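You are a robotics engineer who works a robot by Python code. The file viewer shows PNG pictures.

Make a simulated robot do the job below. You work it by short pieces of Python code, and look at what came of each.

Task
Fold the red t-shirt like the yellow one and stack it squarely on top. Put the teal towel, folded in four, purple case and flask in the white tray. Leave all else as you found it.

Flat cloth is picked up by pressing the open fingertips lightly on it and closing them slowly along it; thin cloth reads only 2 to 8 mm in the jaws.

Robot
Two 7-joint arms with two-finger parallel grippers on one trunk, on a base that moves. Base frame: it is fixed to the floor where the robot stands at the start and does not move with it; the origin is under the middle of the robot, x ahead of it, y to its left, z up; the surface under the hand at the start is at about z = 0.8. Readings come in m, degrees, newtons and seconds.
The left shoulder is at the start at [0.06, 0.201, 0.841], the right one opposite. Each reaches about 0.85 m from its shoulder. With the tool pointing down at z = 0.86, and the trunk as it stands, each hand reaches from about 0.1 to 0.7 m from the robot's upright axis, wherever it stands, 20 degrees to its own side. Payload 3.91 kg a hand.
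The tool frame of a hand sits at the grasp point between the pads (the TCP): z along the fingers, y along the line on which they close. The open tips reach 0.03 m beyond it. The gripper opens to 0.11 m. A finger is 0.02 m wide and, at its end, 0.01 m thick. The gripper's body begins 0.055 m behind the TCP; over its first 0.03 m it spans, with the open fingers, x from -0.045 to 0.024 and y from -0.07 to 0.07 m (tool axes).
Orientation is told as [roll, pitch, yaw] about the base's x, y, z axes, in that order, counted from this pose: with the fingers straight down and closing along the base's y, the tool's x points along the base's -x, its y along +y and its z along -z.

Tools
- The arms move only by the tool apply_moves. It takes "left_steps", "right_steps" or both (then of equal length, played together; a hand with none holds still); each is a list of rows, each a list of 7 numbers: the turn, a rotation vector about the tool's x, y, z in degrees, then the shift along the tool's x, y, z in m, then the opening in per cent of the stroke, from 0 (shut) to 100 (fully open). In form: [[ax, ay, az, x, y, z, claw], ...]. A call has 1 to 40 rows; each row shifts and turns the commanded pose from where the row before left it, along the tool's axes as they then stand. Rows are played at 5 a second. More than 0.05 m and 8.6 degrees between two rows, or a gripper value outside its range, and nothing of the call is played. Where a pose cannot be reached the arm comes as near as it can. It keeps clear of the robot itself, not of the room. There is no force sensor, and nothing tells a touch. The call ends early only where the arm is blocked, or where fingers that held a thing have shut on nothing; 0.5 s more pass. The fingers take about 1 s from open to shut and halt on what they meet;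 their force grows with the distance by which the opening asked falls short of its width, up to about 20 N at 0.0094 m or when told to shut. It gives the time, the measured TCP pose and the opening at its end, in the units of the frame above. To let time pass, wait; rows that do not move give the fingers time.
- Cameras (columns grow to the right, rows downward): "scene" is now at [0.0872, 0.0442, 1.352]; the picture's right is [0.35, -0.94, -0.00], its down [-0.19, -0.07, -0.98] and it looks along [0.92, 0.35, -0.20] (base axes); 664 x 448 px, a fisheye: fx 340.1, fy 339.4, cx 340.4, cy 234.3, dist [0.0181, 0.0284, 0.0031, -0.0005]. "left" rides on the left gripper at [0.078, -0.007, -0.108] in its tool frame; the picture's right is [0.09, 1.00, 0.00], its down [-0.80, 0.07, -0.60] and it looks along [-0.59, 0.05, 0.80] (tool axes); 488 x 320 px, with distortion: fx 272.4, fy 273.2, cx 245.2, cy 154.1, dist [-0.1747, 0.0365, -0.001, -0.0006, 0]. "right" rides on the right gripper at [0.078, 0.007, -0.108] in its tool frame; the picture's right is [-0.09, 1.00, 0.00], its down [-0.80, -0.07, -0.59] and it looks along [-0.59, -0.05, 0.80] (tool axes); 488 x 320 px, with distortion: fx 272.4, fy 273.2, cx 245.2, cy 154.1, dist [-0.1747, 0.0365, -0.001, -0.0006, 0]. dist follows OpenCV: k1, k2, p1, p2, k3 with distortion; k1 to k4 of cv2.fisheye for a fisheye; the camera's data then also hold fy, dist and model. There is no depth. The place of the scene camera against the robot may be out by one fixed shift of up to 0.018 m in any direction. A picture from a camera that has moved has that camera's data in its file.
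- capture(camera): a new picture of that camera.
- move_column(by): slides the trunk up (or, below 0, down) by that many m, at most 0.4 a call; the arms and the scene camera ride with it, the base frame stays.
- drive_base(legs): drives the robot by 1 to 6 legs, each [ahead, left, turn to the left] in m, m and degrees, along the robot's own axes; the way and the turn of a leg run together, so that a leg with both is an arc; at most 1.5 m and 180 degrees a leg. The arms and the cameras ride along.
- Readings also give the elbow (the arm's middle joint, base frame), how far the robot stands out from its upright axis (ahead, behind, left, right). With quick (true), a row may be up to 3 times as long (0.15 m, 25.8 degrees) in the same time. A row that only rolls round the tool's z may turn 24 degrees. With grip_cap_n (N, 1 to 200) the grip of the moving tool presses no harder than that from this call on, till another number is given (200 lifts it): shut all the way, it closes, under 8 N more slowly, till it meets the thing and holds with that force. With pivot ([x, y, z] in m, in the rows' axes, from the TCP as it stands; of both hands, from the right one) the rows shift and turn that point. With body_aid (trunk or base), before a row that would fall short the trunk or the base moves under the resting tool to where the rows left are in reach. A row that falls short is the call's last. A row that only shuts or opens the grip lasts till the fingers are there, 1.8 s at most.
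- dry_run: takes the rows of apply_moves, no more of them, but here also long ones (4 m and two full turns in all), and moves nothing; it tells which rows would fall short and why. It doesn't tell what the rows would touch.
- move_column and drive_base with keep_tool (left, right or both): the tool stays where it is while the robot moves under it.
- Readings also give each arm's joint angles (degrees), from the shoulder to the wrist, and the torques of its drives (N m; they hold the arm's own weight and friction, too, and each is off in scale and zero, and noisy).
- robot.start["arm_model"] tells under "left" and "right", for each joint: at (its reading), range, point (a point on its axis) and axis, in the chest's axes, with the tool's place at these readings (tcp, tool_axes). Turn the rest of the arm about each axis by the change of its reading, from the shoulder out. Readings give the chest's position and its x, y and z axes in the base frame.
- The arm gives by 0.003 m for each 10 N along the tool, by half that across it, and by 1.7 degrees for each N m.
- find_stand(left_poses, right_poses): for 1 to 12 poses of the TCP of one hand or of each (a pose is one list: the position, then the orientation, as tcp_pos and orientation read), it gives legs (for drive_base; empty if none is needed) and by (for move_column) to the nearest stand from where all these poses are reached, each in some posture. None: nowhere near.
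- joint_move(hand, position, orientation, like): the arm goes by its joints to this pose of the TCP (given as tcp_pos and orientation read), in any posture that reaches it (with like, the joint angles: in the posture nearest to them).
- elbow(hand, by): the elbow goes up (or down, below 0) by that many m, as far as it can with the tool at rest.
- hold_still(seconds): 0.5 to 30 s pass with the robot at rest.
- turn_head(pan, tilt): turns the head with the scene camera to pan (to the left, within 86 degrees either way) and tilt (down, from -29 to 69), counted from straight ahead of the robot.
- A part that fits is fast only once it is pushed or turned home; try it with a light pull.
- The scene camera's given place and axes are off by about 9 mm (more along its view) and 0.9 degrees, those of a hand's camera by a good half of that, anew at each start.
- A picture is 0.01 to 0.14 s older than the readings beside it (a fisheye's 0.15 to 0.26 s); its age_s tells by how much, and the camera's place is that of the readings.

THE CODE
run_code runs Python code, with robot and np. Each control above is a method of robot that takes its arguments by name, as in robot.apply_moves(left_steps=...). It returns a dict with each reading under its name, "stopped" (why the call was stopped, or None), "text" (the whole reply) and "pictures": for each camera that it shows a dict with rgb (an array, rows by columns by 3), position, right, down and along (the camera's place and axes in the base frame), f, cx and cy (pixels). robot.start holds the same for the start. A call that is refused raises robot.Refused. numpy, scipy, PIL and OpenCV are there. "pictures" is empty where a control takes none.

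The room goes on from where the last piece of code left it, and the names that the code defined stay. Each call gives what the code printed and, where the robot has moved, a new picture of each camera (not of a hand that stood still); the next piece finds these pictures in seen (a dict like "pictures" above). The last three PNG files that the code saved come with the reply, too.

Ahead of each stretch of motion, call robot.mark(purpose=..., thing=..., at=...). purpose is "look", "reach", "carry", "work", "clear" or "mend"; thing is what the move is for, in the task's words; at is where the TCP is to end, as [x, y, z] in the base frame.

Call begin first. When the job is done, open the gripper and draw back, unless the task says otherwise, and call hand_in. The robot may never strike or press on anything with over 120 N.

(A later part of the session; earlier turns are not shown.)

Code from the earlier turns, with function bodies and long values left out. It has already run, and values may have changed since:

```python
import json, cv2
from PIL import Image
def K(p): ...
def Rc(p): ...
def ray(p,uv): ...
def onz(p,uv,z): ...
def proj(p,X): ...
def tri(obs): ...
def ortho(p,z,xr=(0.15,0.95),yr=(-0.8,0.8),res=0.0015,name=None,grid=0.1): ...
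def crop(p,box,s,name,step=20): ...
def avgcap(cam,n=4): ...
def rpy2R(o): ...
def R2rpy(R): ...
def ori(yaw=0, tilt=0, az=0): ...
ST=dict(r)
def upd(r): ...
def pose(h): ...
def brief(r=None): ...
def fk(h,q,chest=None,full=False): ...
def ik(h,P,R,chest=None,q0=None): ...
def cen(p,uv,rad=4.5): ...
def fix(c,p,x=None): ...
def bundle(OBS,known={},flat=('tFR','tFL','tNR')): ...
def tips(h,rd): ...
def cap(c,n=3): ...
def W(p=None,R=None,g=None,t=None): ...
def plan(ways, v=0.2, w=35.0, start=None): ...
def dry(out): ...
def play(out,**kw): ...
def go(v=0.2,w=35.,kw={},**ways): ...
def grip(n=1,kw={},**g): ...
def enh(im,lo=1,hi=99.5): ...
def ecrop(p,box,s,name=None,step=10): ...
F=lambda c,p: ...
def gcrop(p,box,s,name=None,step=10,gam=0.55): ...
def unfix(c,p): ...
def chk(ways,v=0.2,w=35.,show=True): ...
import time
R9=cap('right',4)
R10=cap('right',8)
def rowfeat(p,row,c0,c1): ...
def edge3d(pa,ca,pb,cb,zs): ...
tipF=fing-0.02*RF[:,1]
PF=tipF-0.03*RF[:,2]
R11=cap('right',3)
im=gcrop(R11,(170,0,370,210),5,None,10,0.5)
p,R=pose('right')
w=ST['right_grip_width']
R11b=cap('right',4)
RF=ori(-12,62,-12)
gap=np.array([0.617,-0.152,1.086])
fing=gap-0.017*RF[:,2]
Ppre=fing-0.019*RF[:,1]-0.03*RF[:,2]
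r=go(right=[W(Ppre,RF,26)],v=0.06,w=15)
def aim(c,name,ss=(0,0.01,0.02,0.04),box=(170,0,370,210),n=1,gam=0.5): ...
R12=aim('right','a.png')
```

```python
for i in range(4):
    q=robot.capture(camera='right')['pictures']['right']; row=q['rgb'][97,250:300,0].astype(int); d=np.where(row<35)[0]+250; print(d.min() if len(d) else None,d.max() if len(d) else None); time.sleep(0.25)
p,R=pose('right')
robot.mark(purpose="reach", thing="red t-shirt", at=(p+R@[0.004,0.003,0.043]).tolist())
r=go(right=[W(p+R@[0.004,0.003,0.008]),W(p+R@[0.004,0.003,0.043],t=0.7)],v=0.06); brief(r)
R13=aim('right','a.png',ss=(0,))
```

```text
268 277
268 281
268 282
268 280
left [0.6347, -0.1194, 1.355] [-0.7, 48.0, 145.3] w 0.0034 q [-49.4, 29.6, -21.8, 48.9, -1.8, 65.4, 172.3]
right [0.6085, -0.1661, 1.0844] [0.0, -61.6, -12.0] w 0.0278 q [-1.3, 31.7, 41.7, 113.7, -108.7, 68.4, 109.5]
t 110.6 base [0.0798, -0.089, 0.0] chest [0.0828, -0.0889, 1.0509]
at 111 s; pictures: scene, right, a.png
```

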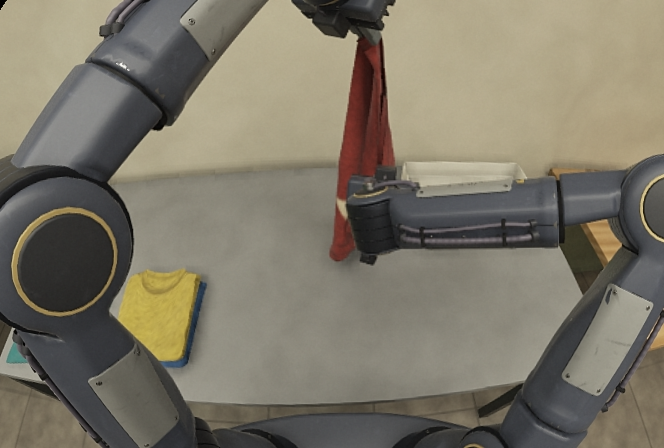

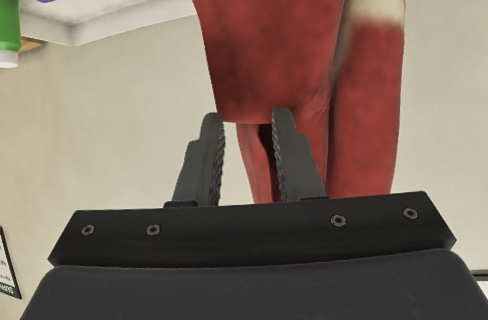

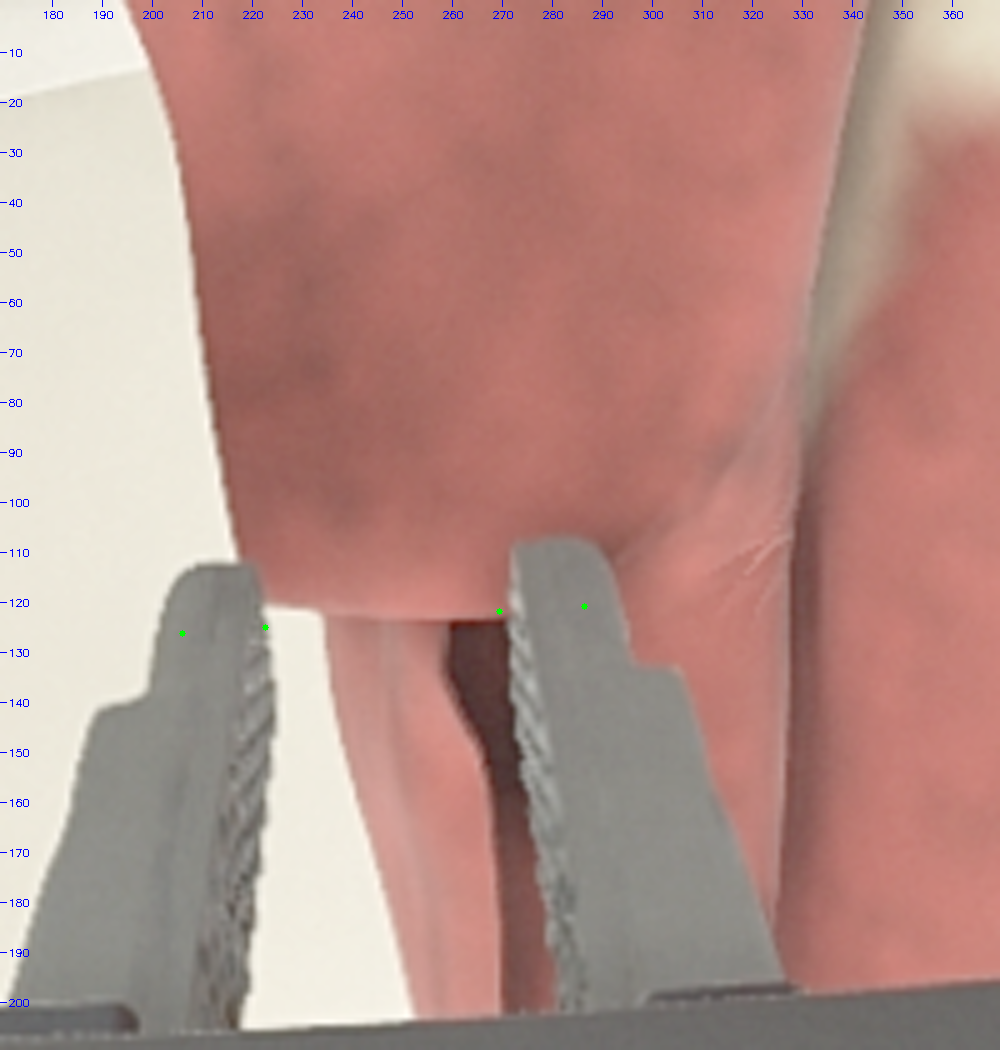

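```python
p,R=pose('right')
RF=ori(-14,70,-14); fing=np.array([0.621,-0.1505,1.091]); P=fing-0.019*RF[:,1]-0.03*RF[:,2]
robot.mark(purpose="mend", thing="red t-shirt", at=P.tolist())
r=go(right=[W(p+[-0.012,0.002,0.008],ori(-13,66,-13)),W(P,RF)],v=0.05,w=15); brief(r); time.sleep(2.8)
R14=aim('right','a.png',ss=(0,0.015,0.03))
```

```text
left [0.6348, -0.1193, 1.355] [-0.7, 48.0, 145.3] w 0.0034 q [-49.3, 29.6, -21.8, 48.9, -1.8, 65.4, 172.3]
right [0.5892, -0.1621, 1.1011] [-0.5, -70.2, -13.4] w 0.0278 q [-5.6, 31.4, 40.4, 118.3, -114.9, 76.9, 117.5]
t 112.9 base [0.0798, -0.089, 0.0] chest [0.0828, -0.0888, 1.0509]
at 115 s; pictures: scene, right, a.png
```

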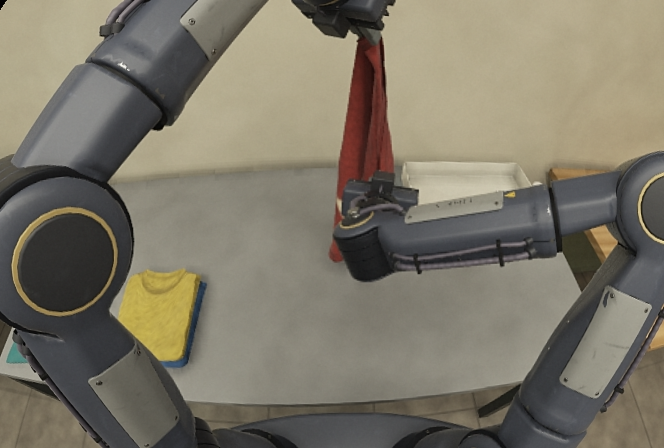

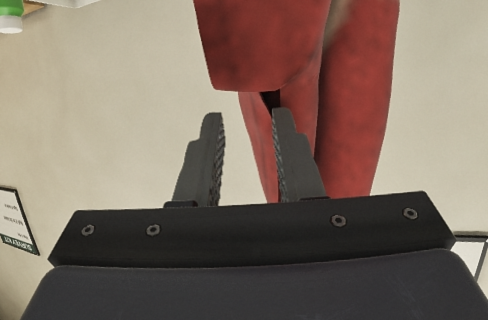

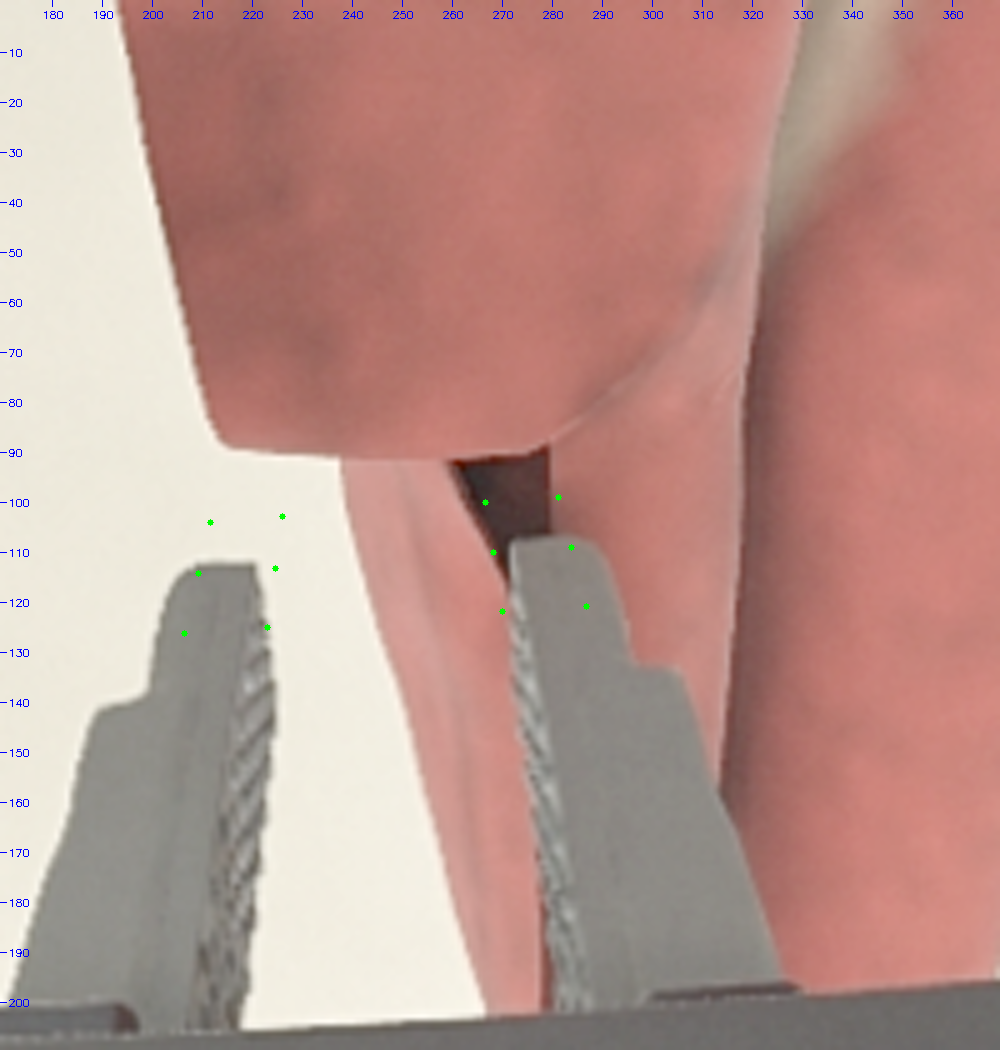

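```python
p,R=pose('right')
RF=ori(18,70,18); fing=np.array([0.622,-0.1515,1.090])-0.016*RF[:,2]; P=fing-0.020*RF[:,1]-0.03*RF[:,2]
robot.mark(purpose="mend", thing="red t-shirt", at=P.tolist())
r=go(right=[W(p+[-0.01,-0.008,0.003],ori(-2,70,-2)),W(P,RF,28)],v=0.05,w=25); brief(r); time.sleep(2.8)
R15=aim('right','a.png',ss=(0,0.016,0.04)); S15=cap('scene',1); gcrop(S15,(320,120,430,240),6,'b.png',10,0.6);
```

```text
left [0.6346, -0.1198, 1.355] [-0.7, 48.0, 145.2] w 0.0034 q [-49.3, 29.6, -21.8, 48.8, -1.7, 65.4, 172.2]
right [0.5868, -0.1844, 1.1054] [0.1, -70.1, 18.0] w 0.0307 q [21.9, 14.7, 45.0, 126.7, -146.2, 28.4, 123.9]
t 116.7 base [0.0798, -0.089, 0.0] chest [0.0825, -0.0892, 1.0509]
at 117 s; pictures: scene, right, a.png, b.png
```

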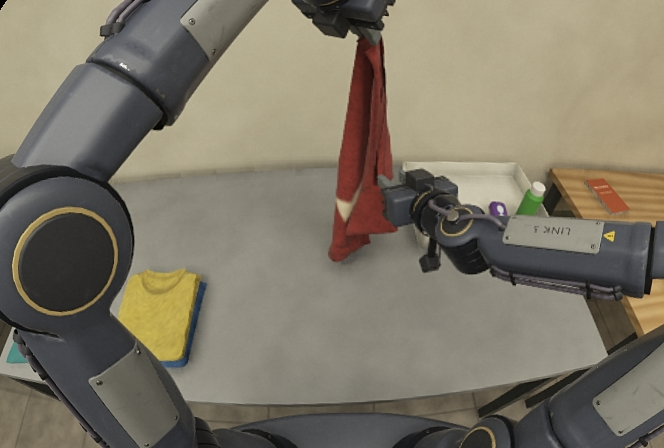

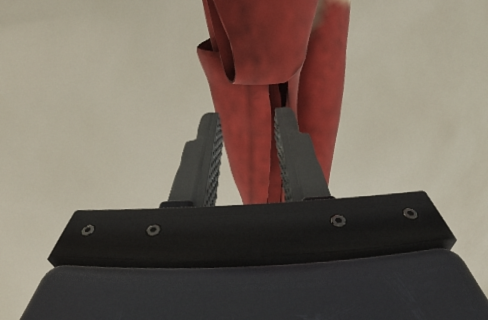

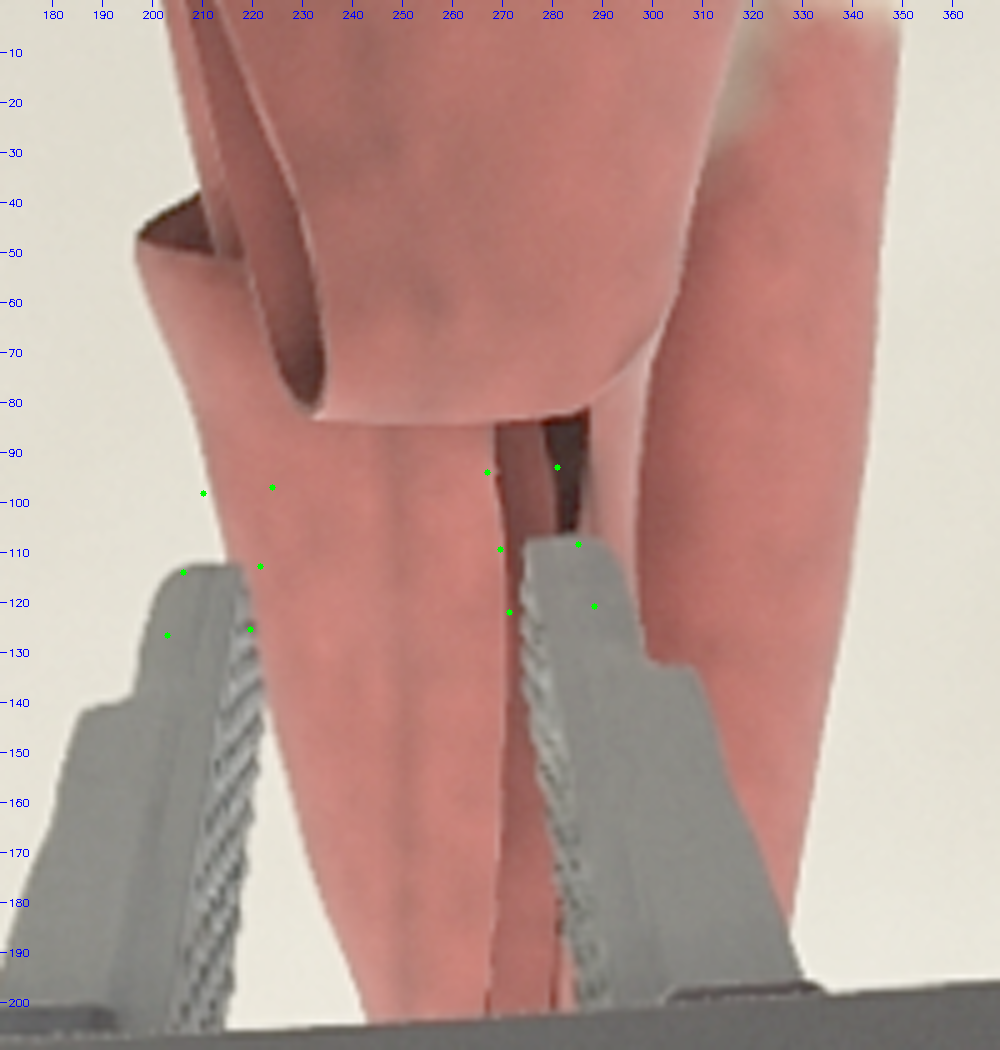

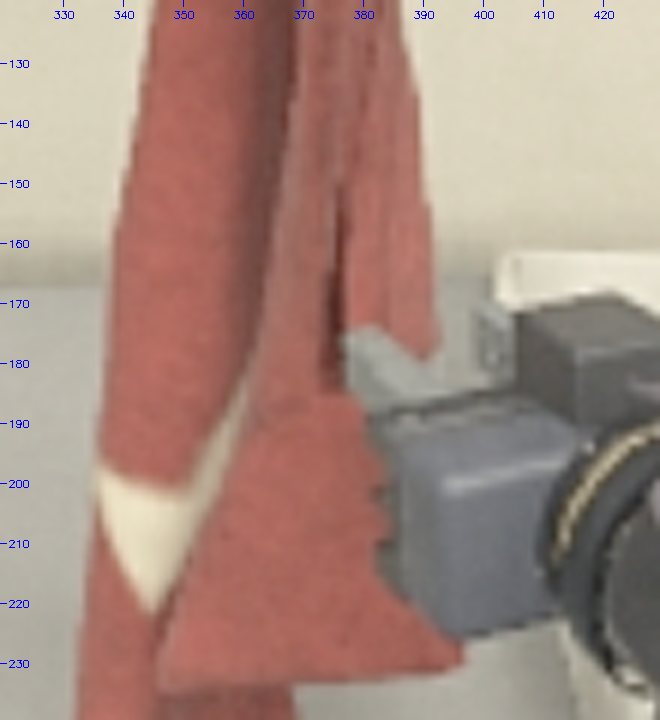

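```python
R15=cap('right',2)
print('armpit',tri([(R15,(287,81)),(R12,(283,87.5))]),tri([(R15,(287,81)),(R9,(280,87.5))]),tri([(R15,(287,81)),(R10,(250.5,67))]))
print('cuff corner',tri([(R15,(232,83)),(R12,(223,89.5))]),tri([(R15,(232,83)),(R10,(187,69.5))]))
print('right layer'); edge3d(R10,[(229,71),(240.5,100),(246,130),(249,170),(250,200)],R15,[(268,85),(269.5,100),(270,130),(269,160)],0)
print('left layer'); edge3d(R10,[(252,75),(253,95),(254,120),(256,150),(258,200)],R15,[(278,85),(280,100),(281,130)],0)
p,R=pose('right'); print('finger',p+R@[0,0.0153,0.03],R[:,2])
gcrop(R15,(240,70,310,140),8,'a.png',10,0.5);
```

```text
armpit (array([ 0.617 , -0.1462,  1.0727]), [6.618435280919358e-05, 6.618435280965801e-05]) (array([ 0.6182, -0.1456,  1.0726]), [7.336211653214517e-05, 7.336211653178481e-05]) (array([ 0.6214, -0.1439,  1.0722]), [0.0006688164065633851, 0.000668816406563382])
cuff corner (array([ 0.6082, -0.183 ,  1.0713]), [0.00022502319770570343, 0.0002250231977063433]) (array([ 0.611 , -0.1822,  1.0708]), [0.00032079747068955217, 0.0003207974706900043])
right layer
[268.  85.] (array([ 0.6214, -0.1571,  1.0743]), 3e-05)
[270. 100.] (array([ 0.6262, -0.1548,  1.0841]), 1e-05)
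[270. 115.] (array([ 0.6313, -0.1532,  1.0946]), 1e-05)
[270. 130.] (array([ 0.6341, -0.1526,  1.1055]), 0.0)
[270. 145.] (array([ 0.6368, -0.1525,  1.1168]), 1e-05)
[269. 160.] (array([ 0.6386, -0.1528,  1.1284]), 3e-05)
left layer
[278.  85.] (array([ 0.6337, -0.1452,  1.0754]), 3e-05)
[279.  94.] (array([ 0.6327, -0.1451,  1.0814]), 3e-05)
[280. 103.] (array([ 0.6319, -0.1451,  1.0874]), 2e-05)
[280. 112.] (array([ 0.6317, -0.1453,  1.0935]), 2e-05)
[281. 121.] (array([ 0.6315, -0.1454,  1.0996]), 1e-05)
[281. 130.] (array([ 0.6314, -0.1455,  1.1059]), 2e-05)
finger [ 0.6089 -0.1611  1.0952] [ 0.8937  0.2922 -0.3404]
at 117 s; pictures: a.png
```

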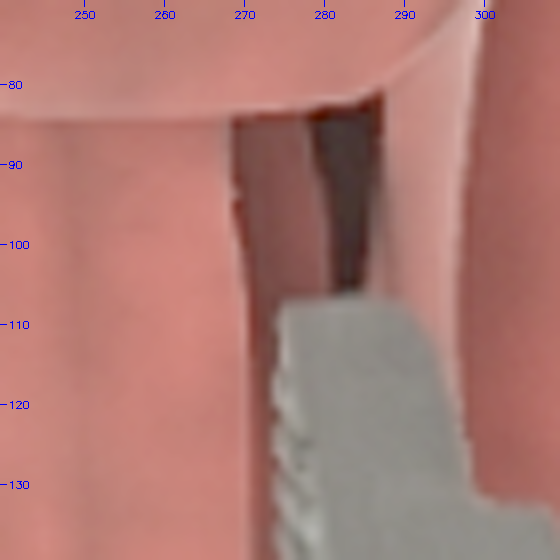

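```python
def byfinger(f,R,w): return np.array(f)-w/2*R[:,1]-0.03*R[:,2]
Ra_=ori(18,70,18); Rb_=ori(14,70,14); Rc_=ori(-4,70,-4)
Pend=byfinger([0.654,-0.156,1.085],Rc_,0.031)
robot.mark(purpose="reach", thing="red t-shirt", at=Pend.tolist())
r=go(right=[W(byfinger([0.620,-0.1550,1.093],Ra_,0.031),Ra_),W(byfinger([0.635,-0.1515,1.089],Rb_,0.031),Rb_),W(Pend,Rc_)],v=0.035,w=18); brief(r)
R16=aim('right','a.png',ss=(0,))
```

```text
left [0.6345, -0.1195, 1.3551] [-0.7, 48.0, 145.3] w 0.0034 q [-49.4, 29.6, -21.8, 48.9, -1.8, 65.4, 172.3]
right [0.6255, -0.1695, 1.0952] [-0.1, -69.8, -4.0] w 0.0307 q [1.5, 29.7, 38.5, 117.0, -123.6, 60.5, 114.5]
t 119.2 base [0.0798, -0.089, 0.0] chest [0.0827, -0.0889, 1.0509]
at 120 s; pictures: scene, right, a.png
```

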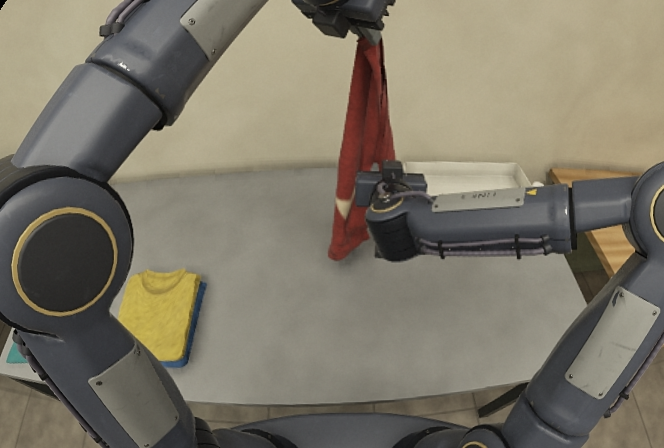

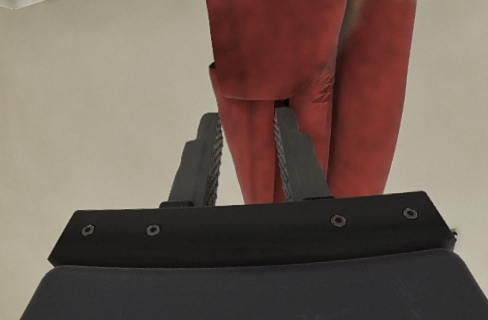

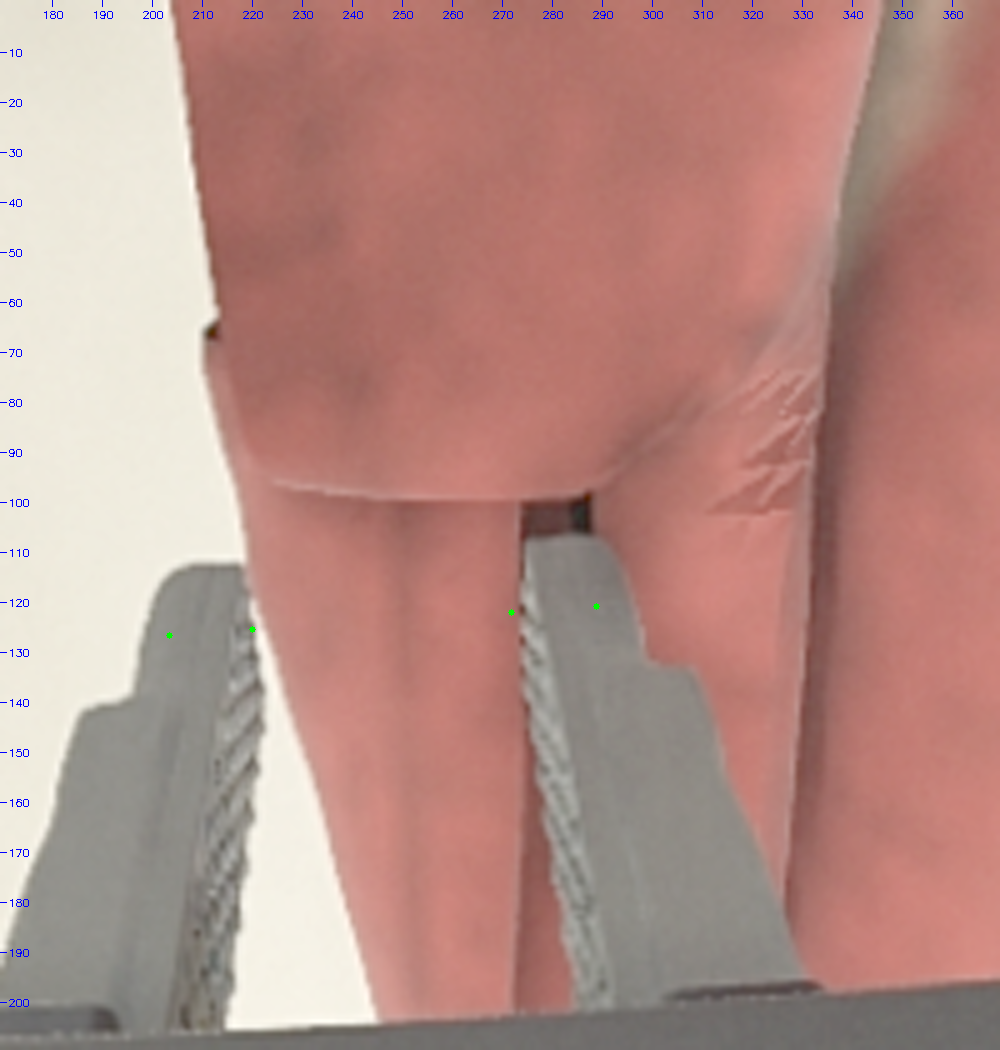

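```python
robot.mark(purpose="mend", thing="red t-shirt", at=[0.46,-0.15,1.13])
ways={'right':[W([0.55,-0.185,1.12],ori(5,65,5),40),W([0.48,-0.18,1.13],ori(28,62,28)),W([0.46,-0.15,1.13],ori(45,62,45),45)],
      'left':[W([0.63,-0.10,1.355],ori(136,40,-44)),W([0.60,-0.01,1.33],ori(95,0,0)),W([0.57,0.05,1.335],ori(50,35,50))]}
out,ok=chk(ways,v=0.14,w=38)
if ok:
    r=play(out); brief(r); time.sleep(2.9)
    S17=cap('scene',1); R17=cap('right',1); L17=cap('left',1)
    gcrop(S17,(200,40,380,320),3.5,'a.png',20,0.6); gcrop(R17,(130,0,400,210),4,'b.png',20,0.5)
```

```text
20 rows left hand would fall short: row 8, 9, 10, 11, 12 (row 8: joint 4, 6 at its end (1 is at the shoulder); short by 0.014 m and 8.0 degrees; another posture of the arm reaches the last pose; with body_aid the robot looks for a place from which the rows are in reach)
right [  15.  -12.   31.  133. -113.  -19.   88.] 0.0 elbow [ 0.07 -0.39  1.37]
left [-67.  37. -62.  48. -18.  97.  55.] 0.0 elbow [0.22 0.03 1.37]
at 120 s; pictures: scene
```

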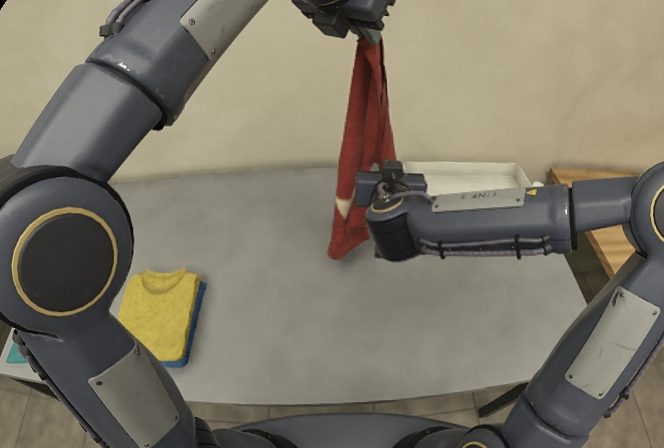

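```python
ways={'right':[W([0.56,-0.19,1.12],ori(3,62,3),40),W([0.52,-0.19,1.13],ori(18,52,18)),W([0.50,-0.17,1.14],ori(35,48,35),45)],
      'left':[W([0.63,-0.10,1.355],ori(136,46,-28)),W([0.60,-0.01,1.345],ori(95,36,5)),W([0.57,0.05,1.335],ori(50,38,50))]}
out,ok=chk(ways,v=0.14,w=38)
if ok:
    r=play(out); brief(r); time.sleep(2.9)
    S17=cap('scene',1); R17=cap('right',1); L17=cap('left',1)
    gcrop(S17,(200,40,380,320),3.5,'a.png',20,0.6); gcrop(R17,(130,0,400,210),4,'b.png',20,0.5)
```

```text
20 rows every row is in reach
right [ -4.  -4.  20. 120.  -9.  26. -11.] 0.0 elbow [ 0.12 -0.41  1.37]
left [-58.  30. -34.  51. -39. 100.  65.] 0.0 elbow [0.23 0.08 1.38]
left [0.5693, 0.0503, 1.3346] [0.1, -37.9, 50.2] w 0.0034 q [-53.3, 28.4, -23.4, 51.0, -44.8, 101.9, 67.5]
right [0.4999, -0.17, 1.1396] [-0.2, -48.4, 35.3] w 0.0499 q [0.2, -4.7, 23.6, 120.2, -8.1, 25.0, -12.1]
t 124.5 base [0.0798, -0.089, 0.0] chest [0.0821, -0.089, 1.0509]
at 126 s; pictures: scene, right, left, a.png, b.png
```

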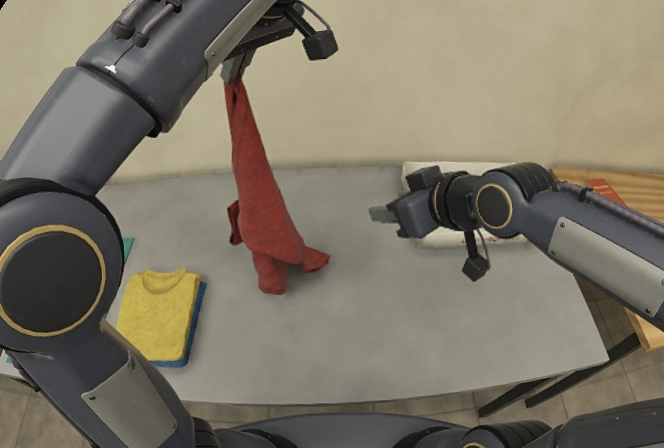

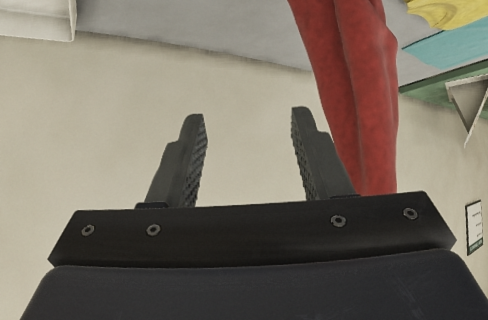

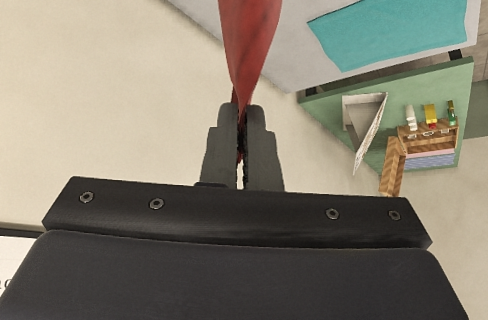

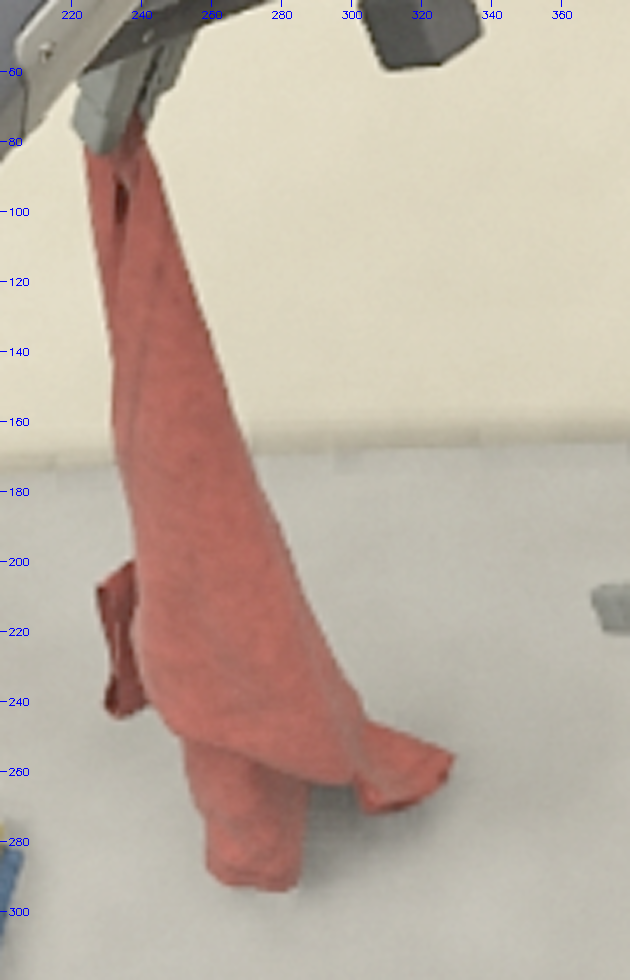

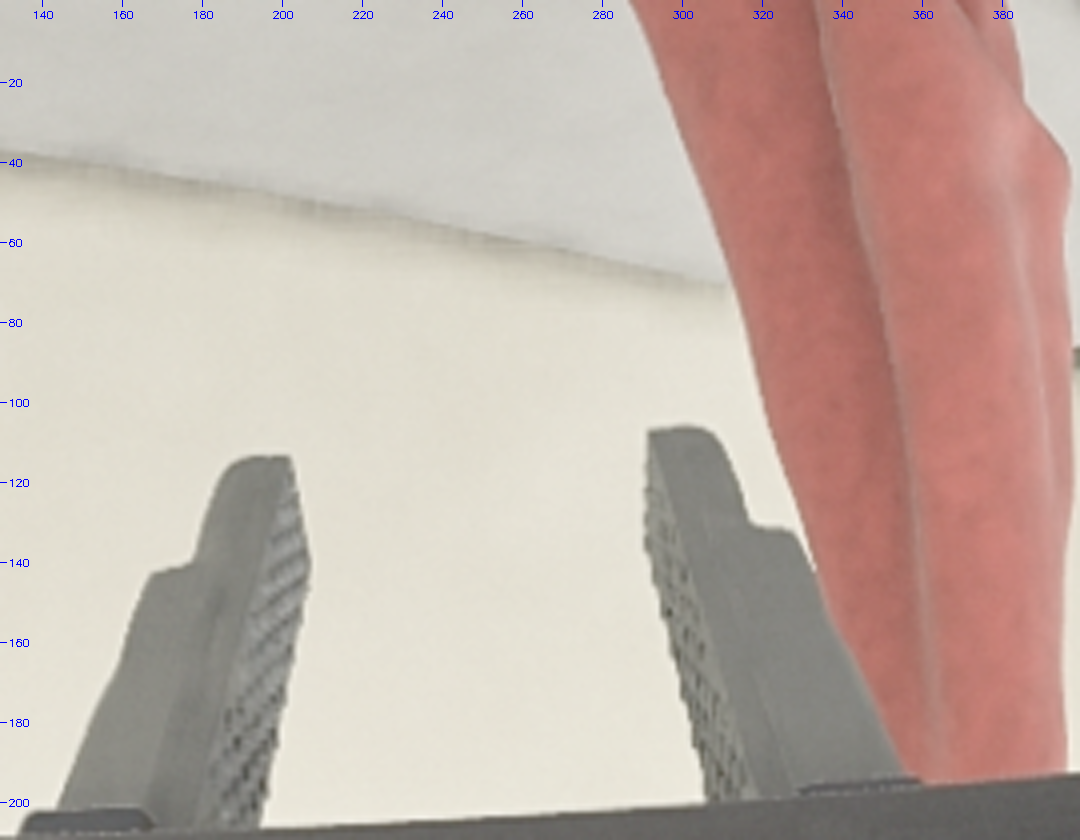

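```python
robot.mark(purpose="work", thing="red t-shirt", at=[0.68,0.11,1.36])
ways={'right':[W([0.47,-0.22,1.09],ori(42,45,42)),W([0.43,-0.27,1.03],ori(50,42,50),50)],
      'left':[W([0.61,0.08,1.365],ori(100,38,8)),W([0.68,0.11,1.362],ori(158,50,-22))]}
out,ok=chk(ways,v=0.14,w=40)
if ok:
    r=play(out); brief(r); time.sleep(2.0)
    S17=cap('scene',1); gcrop(S17,(180,20,380,300),3.5,'a.png',20,0.6)
```

```text
19 rows every row is in reach
right [ -2.  -9. -10. 134.  28.  34. -84.] 0.0 elbow [ 0.09 -0.41  1.36]
left [-28.  21. -25.  48.   7.  67. 158.] 0.0 elbow [0.25 0.17 1.37]
left [0.6803, 0.1101, 1.3609] [0.3, 49.9, 158.2] w 0.0034 q [-28.5, 21.2, -25.7, 47.8, 6.8, 67.3, 157.6]
right [0.429, -0.2697, 1.0308] [0.2, -41.8, 49.6] w 0.0559 q [-2.9, -9.4, -11.3, 134.4, 27.3, 33.8, -83.1]
t 130.3 base [0.0798, -0.089, 0.0] chest [0.0822, -0.0888, 1.0509]
at 133 s; pictures: scene, right, left, a.png
```

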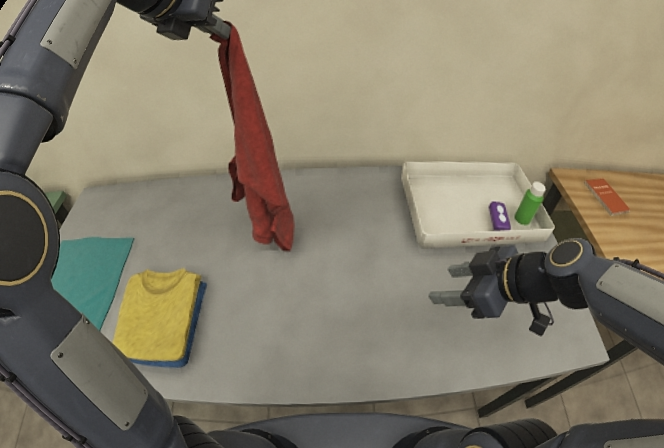

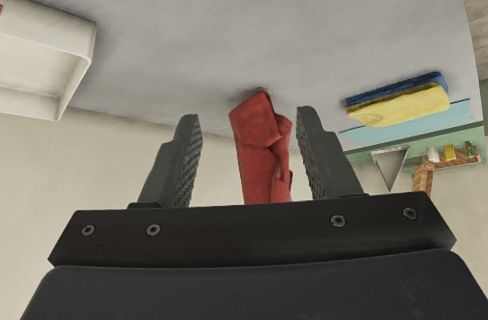

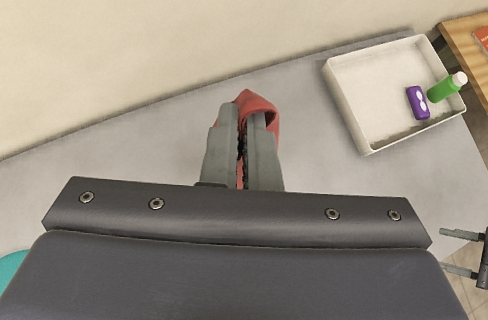

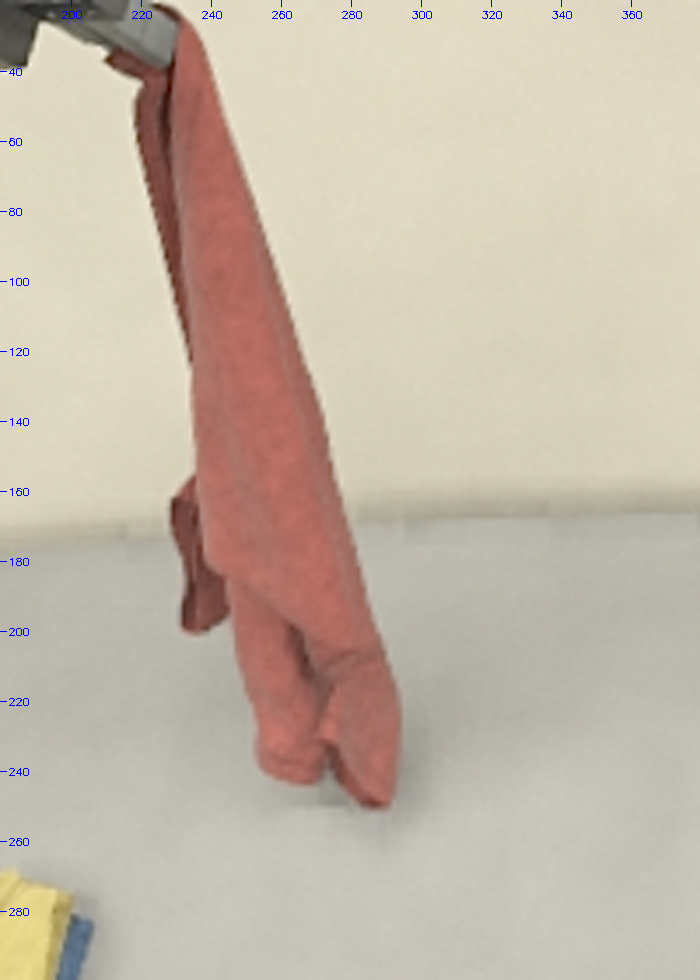

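```python
time.sleep(2)
S18=cap('scene',4); R18=cap('right',3); L18=cap('left',2)
Image.fromarray(np.hstack([ecrop(S18,(200,10,310,260),4,None,20),gcrop(S18,(200,10,310,260),4,None,20,0.6)])).save('a.png'); gcrop(R18,(200,70,330,210),6,'b.png',10,0.5); gcrop(L18,(180,70,320,200),5,'c.png',10,0.7);
```

```text
at 135 s; pictures: a.png, b.png, c.png
```

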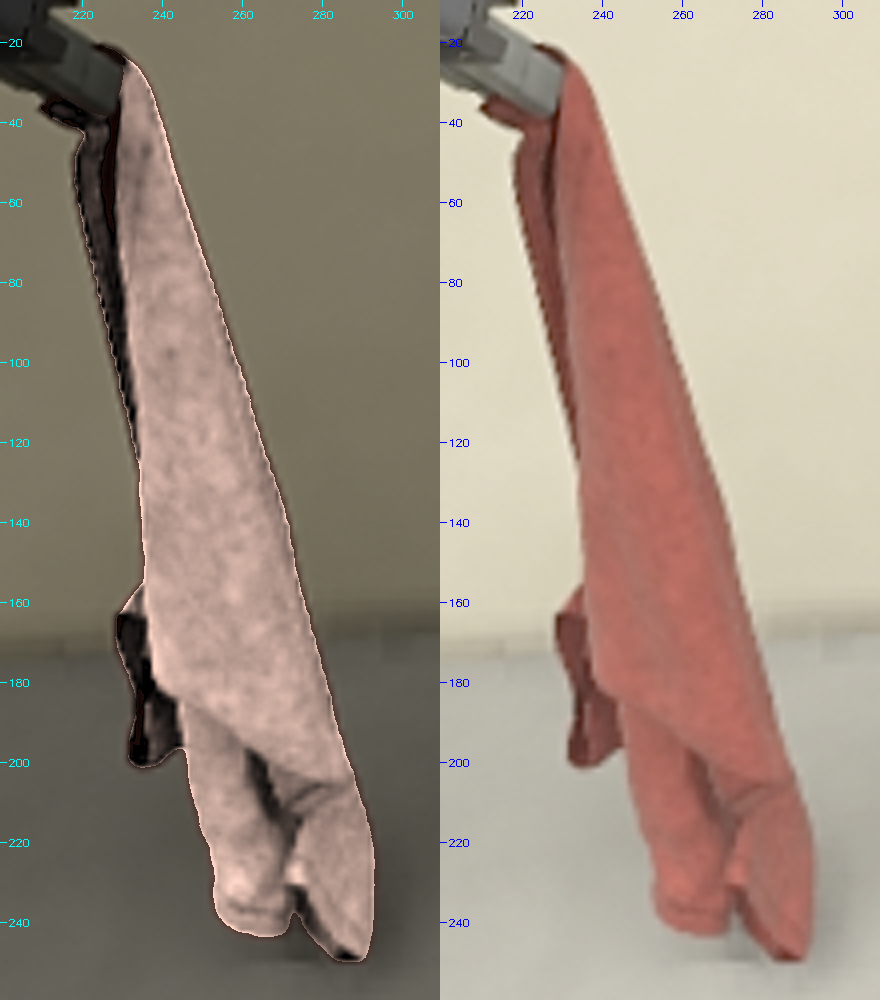

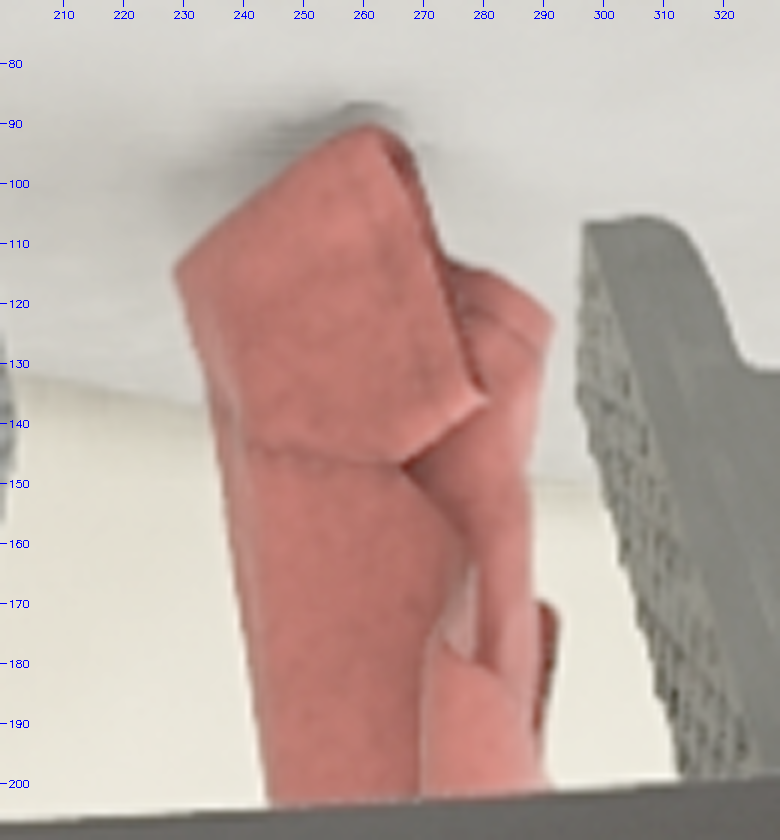

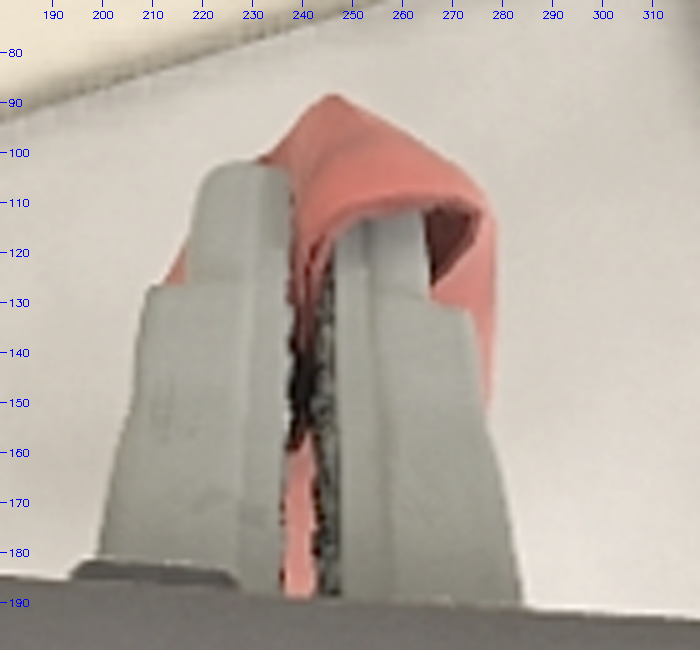

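```python
robot.mark(purpose="work", thing="red t-shirt", at=[0.46,0.02,1.145])
ways={'left':[W([0.675,0.105,1.30],ori(152,48,-28)),W([0.60,0.075,1.205],ori(122,38,-58)),W([0.46,0.02,1.145],ori(82,25,-98))]}
out,ok=chk(ways,v=0.13,w=35)
if ok:
    r=play(out); brief(r); time.sleep(1.5)
    S19=cap('scene',2); R19=cap('right',2); gcrop(S19,(210,130,370,360),4,'a.png',20,0.6); gcrop(R19,(200,20,440,210),4.5,'b.png',20,0.5)
```

```text
16 rows every row is in reach
left [-27.   8. -11.  96.   7.  78.  97.] 0.0 elbow [0.18 0.21 1.37]
left [0.4601, 0.0199, 1.145] [-0.1, 25.1, 81.9] w 0.0034 q [-25.3, 7.4, -8.9, 96.6, 6.9, 78.0, 97.3]
right [0.4288, -0.2698, 1.0302] [0.2, -41.9, 49.6] w 0.0559 q [-2.9, -9.3, -11.4, 134.4, 27.4, 33.7, -83.3]
t 138.2 base [0.0798, -0.089, 0.0] chest [0.0818, -0.0888, 1.0509]
at 140 s; pictures: scene, left, a.png, b.png
```

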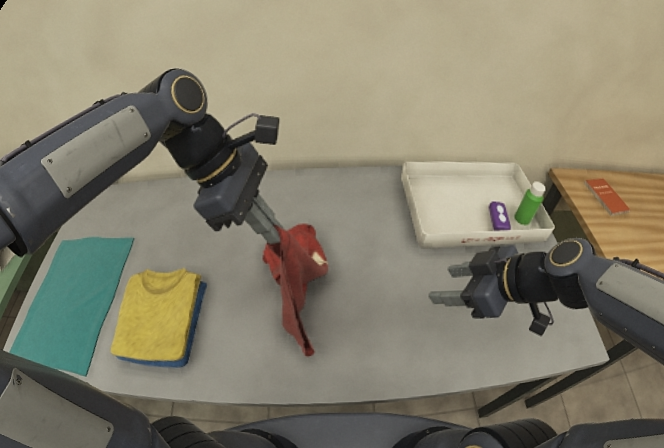

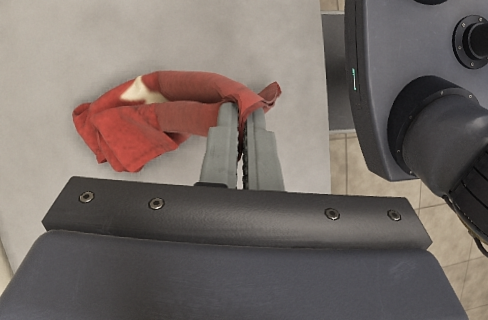

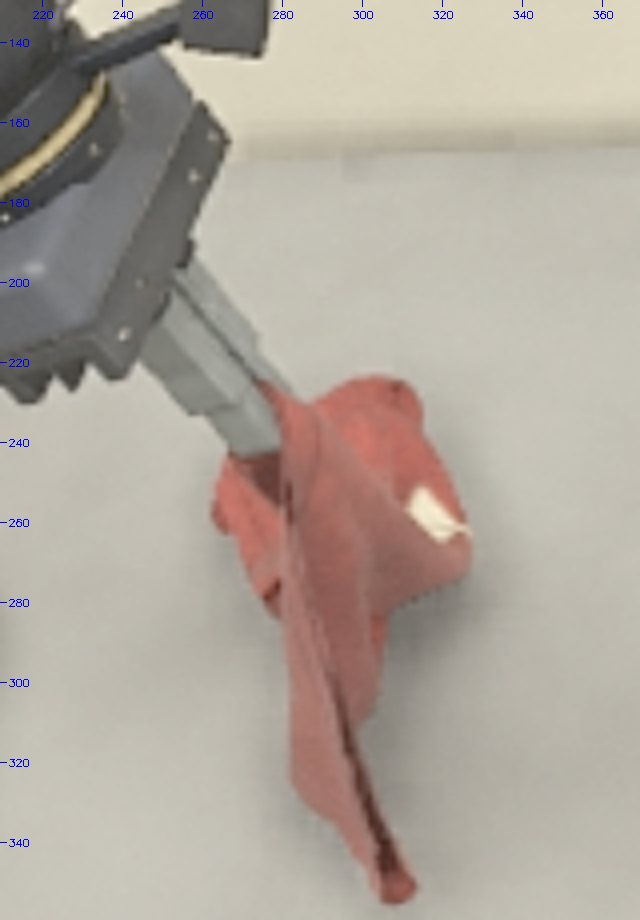

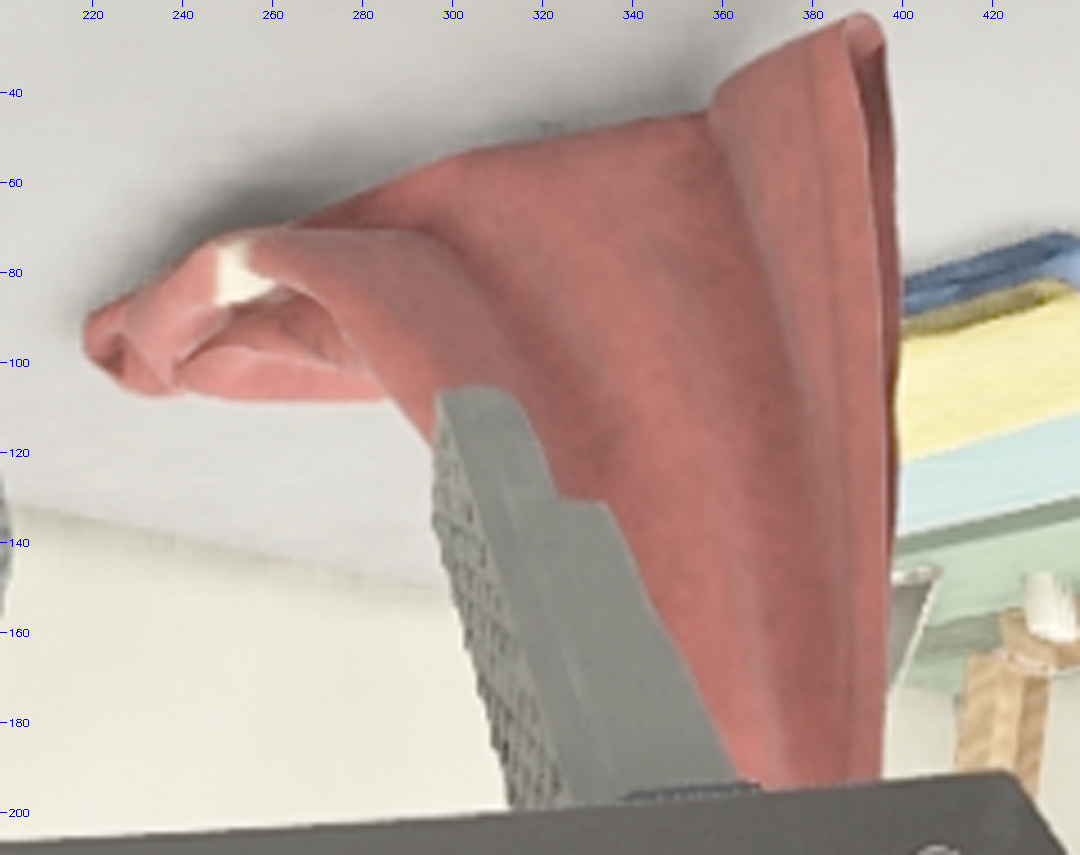

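```python
S19=cap('scene',2); R19=cap('right',2); L19=cap('left',2)
print('F',tri([(S19,(308,352)),(R19,(391,25))]), tri([(S19,(308,352)),(R19,(391,25)),(L19,(277,87))]))
print('bend',tri([(S19,(285,328)),(R19,(357,44))]))
for uv in [(304,340),(299,322),(293,300)]:
    best=min([(tri([(S19,uv),(R19,(np.interp(rr,[25,60,120,190],[391,394,397,396]),rr))])[::-1]) for rr in np.arange(25,190,1.)],key=lambda x:x[0][0]); print(uv,best)
gcrop(L19,(220,60,300,130),8,'c.png',10,0.7);
```

```text
F (array([ 0.3884, -0.0171,  0.8344]), [0.001416872461111525, 0.0014168724611116526]) (array([ 0.3879, -0.0194,  0.8362]), [0.0025815196810884612, 0.0014011477030472094, 0.0019805053327433962])
bend (array([0.4547, 0.0386, 0.8069]), [0.0006630931944483443, 0.0006630931944484622])
(304, 340) ([6.137148104076761e-05, 6.137148104080905e-05], array([ 0.3958, -0.0134,  0.8852]))
(299, 322) ([0.00015646499157404066, 0.00015646499157387348], array([ 0.406 , -0.0098,  0.9451]))
(293, 300) ([0.00017821404928393888, 0.00017821404928386602], array([ 0.4175, -0.0056,  1.0047]))
at 140 s; pictures: c.png
```

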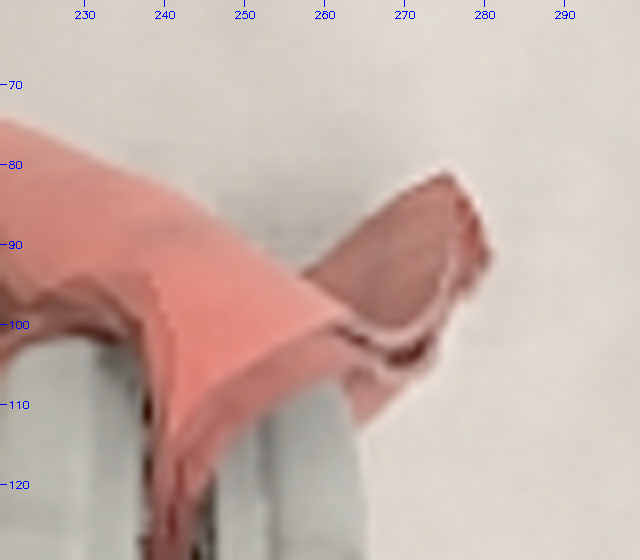

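```python
RF=ori(50,48,50); dirh=np.array([np.cos(np.radians(44)),np.sin(np.radians(44)),0])
tipF=np.array([0.390,-0.017,0.843])+0.028*dirh; PF=tipF-0.03*RF[:,2]
robot.mark(purpose="reach", thing="red t-shirt", at=PF.tolist())
out,ok=chk({'right':[W(PF-0.055*dirh+[0.003,-0.012,0.035],RF,40),W(PF-0.028*dirh+[0,0,0.008],t=0.5),W(PF,t=0.6)]},v=0.16)
if ok:
    r=play(out); brief(r); R20=aim('right','a.png',ss=(0,))
```

```text
16 rows right hand would fall short: row 5, 6, 7 (row 5: joint 4, 7 at its end (1 is at the shoulder); short by 0.007 m and 0.0 degrees; another posture of the arm reaches the last pose; with body_aid the robot looks for a place from which the rows are in reach)
right [ -88.   73.  -48.  139.  156.   56. -135.] 0.0 elbow [ 0.15 -0.02  1.25]
at 140 s; pictures: scene
```

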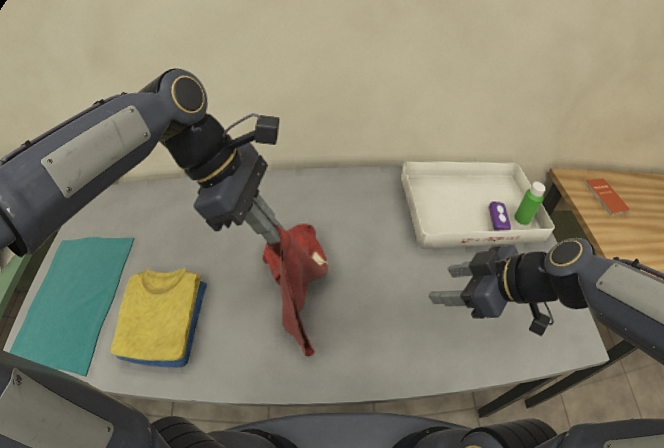

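```python
def jpath(h,ps,step=2):
    p,R=ps[h]; q=np.array(ST[h+'_joint angles']); o=[]
    for i in range(len(p)):
        q,e=ik(h,p[i],R[i],q0=q)
        if i%step==0 or i==len(p)-1: o.append((q.astype(int).tolist(),e))
    return o
for az,tl in [(50,32),(55,38),(48,25)]:
    RF=ori(az,tl,az); tipF=np.array([0.390,-0.017,0.841])+0.028*dirh; PF=tipF-0.03*RF[:,2]
    out,ps=plan({'right':[W(PF-0.04*dirh+[0.012,-0.035,0.04],ori(az,tl-5,az),40),W(PF-0.035*dirh+[0,-0.002,0.012],RF,t=0.5),W(PF,t=0.6)]},v=0.16)
    print(az,tl,dry(out)['text']); print(*jpath('right',ps,3),sep='\n')
```

```text
50 32 every row is in reach
([-3, -9, -11, 134, 28, 34, -83], 0.0)
([-9, -1, -1, 141, 24, 17, -68], 0.0)
([-44, 18, -17, 142, 16, 1, -41], 0.0)
([-54, 34, -15, 138, 23, -6, -34], 0.0)
([-51, 44, -6, 136, 22, -18, -29], 0.0)
([-50, 47, -7, 130, 22, -16, -29], 0.0)
55 38 every row is in reach
([-3, -9, -11, 134, 28, 34, -83], 0.0)
([-9, -1, -3, 142, 33, 17, -80], 0.0)
([-12, 18, 13, 144, 42, -6, -76], 0.0)
([-18, 35, 20, 141, 42, -21, -69], 0.0)
([-17, 49, 25, 139, 34, -35, -61], 0.0)
([-18, 51, 23, 134, 35, -32, -63], 0.0)
48 25 every row is in reach
([-3, -9, -11, 134, 28, 34, -83], 0.0)
([-9, -1, 1, 140, 15, 18, -57], 0.0)
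([-51, 19, -21, 139, -10, 8, -11], 0.0)
([-61, 36, -21, 132, -4, 7, -2], 0.0)
([-64, 45, -19, 131, -1, -3, 1], 0.0)
([-61, 48, -18, 126, -1, -2, 1], 0.0)
at 140 s; pictures: scene
```

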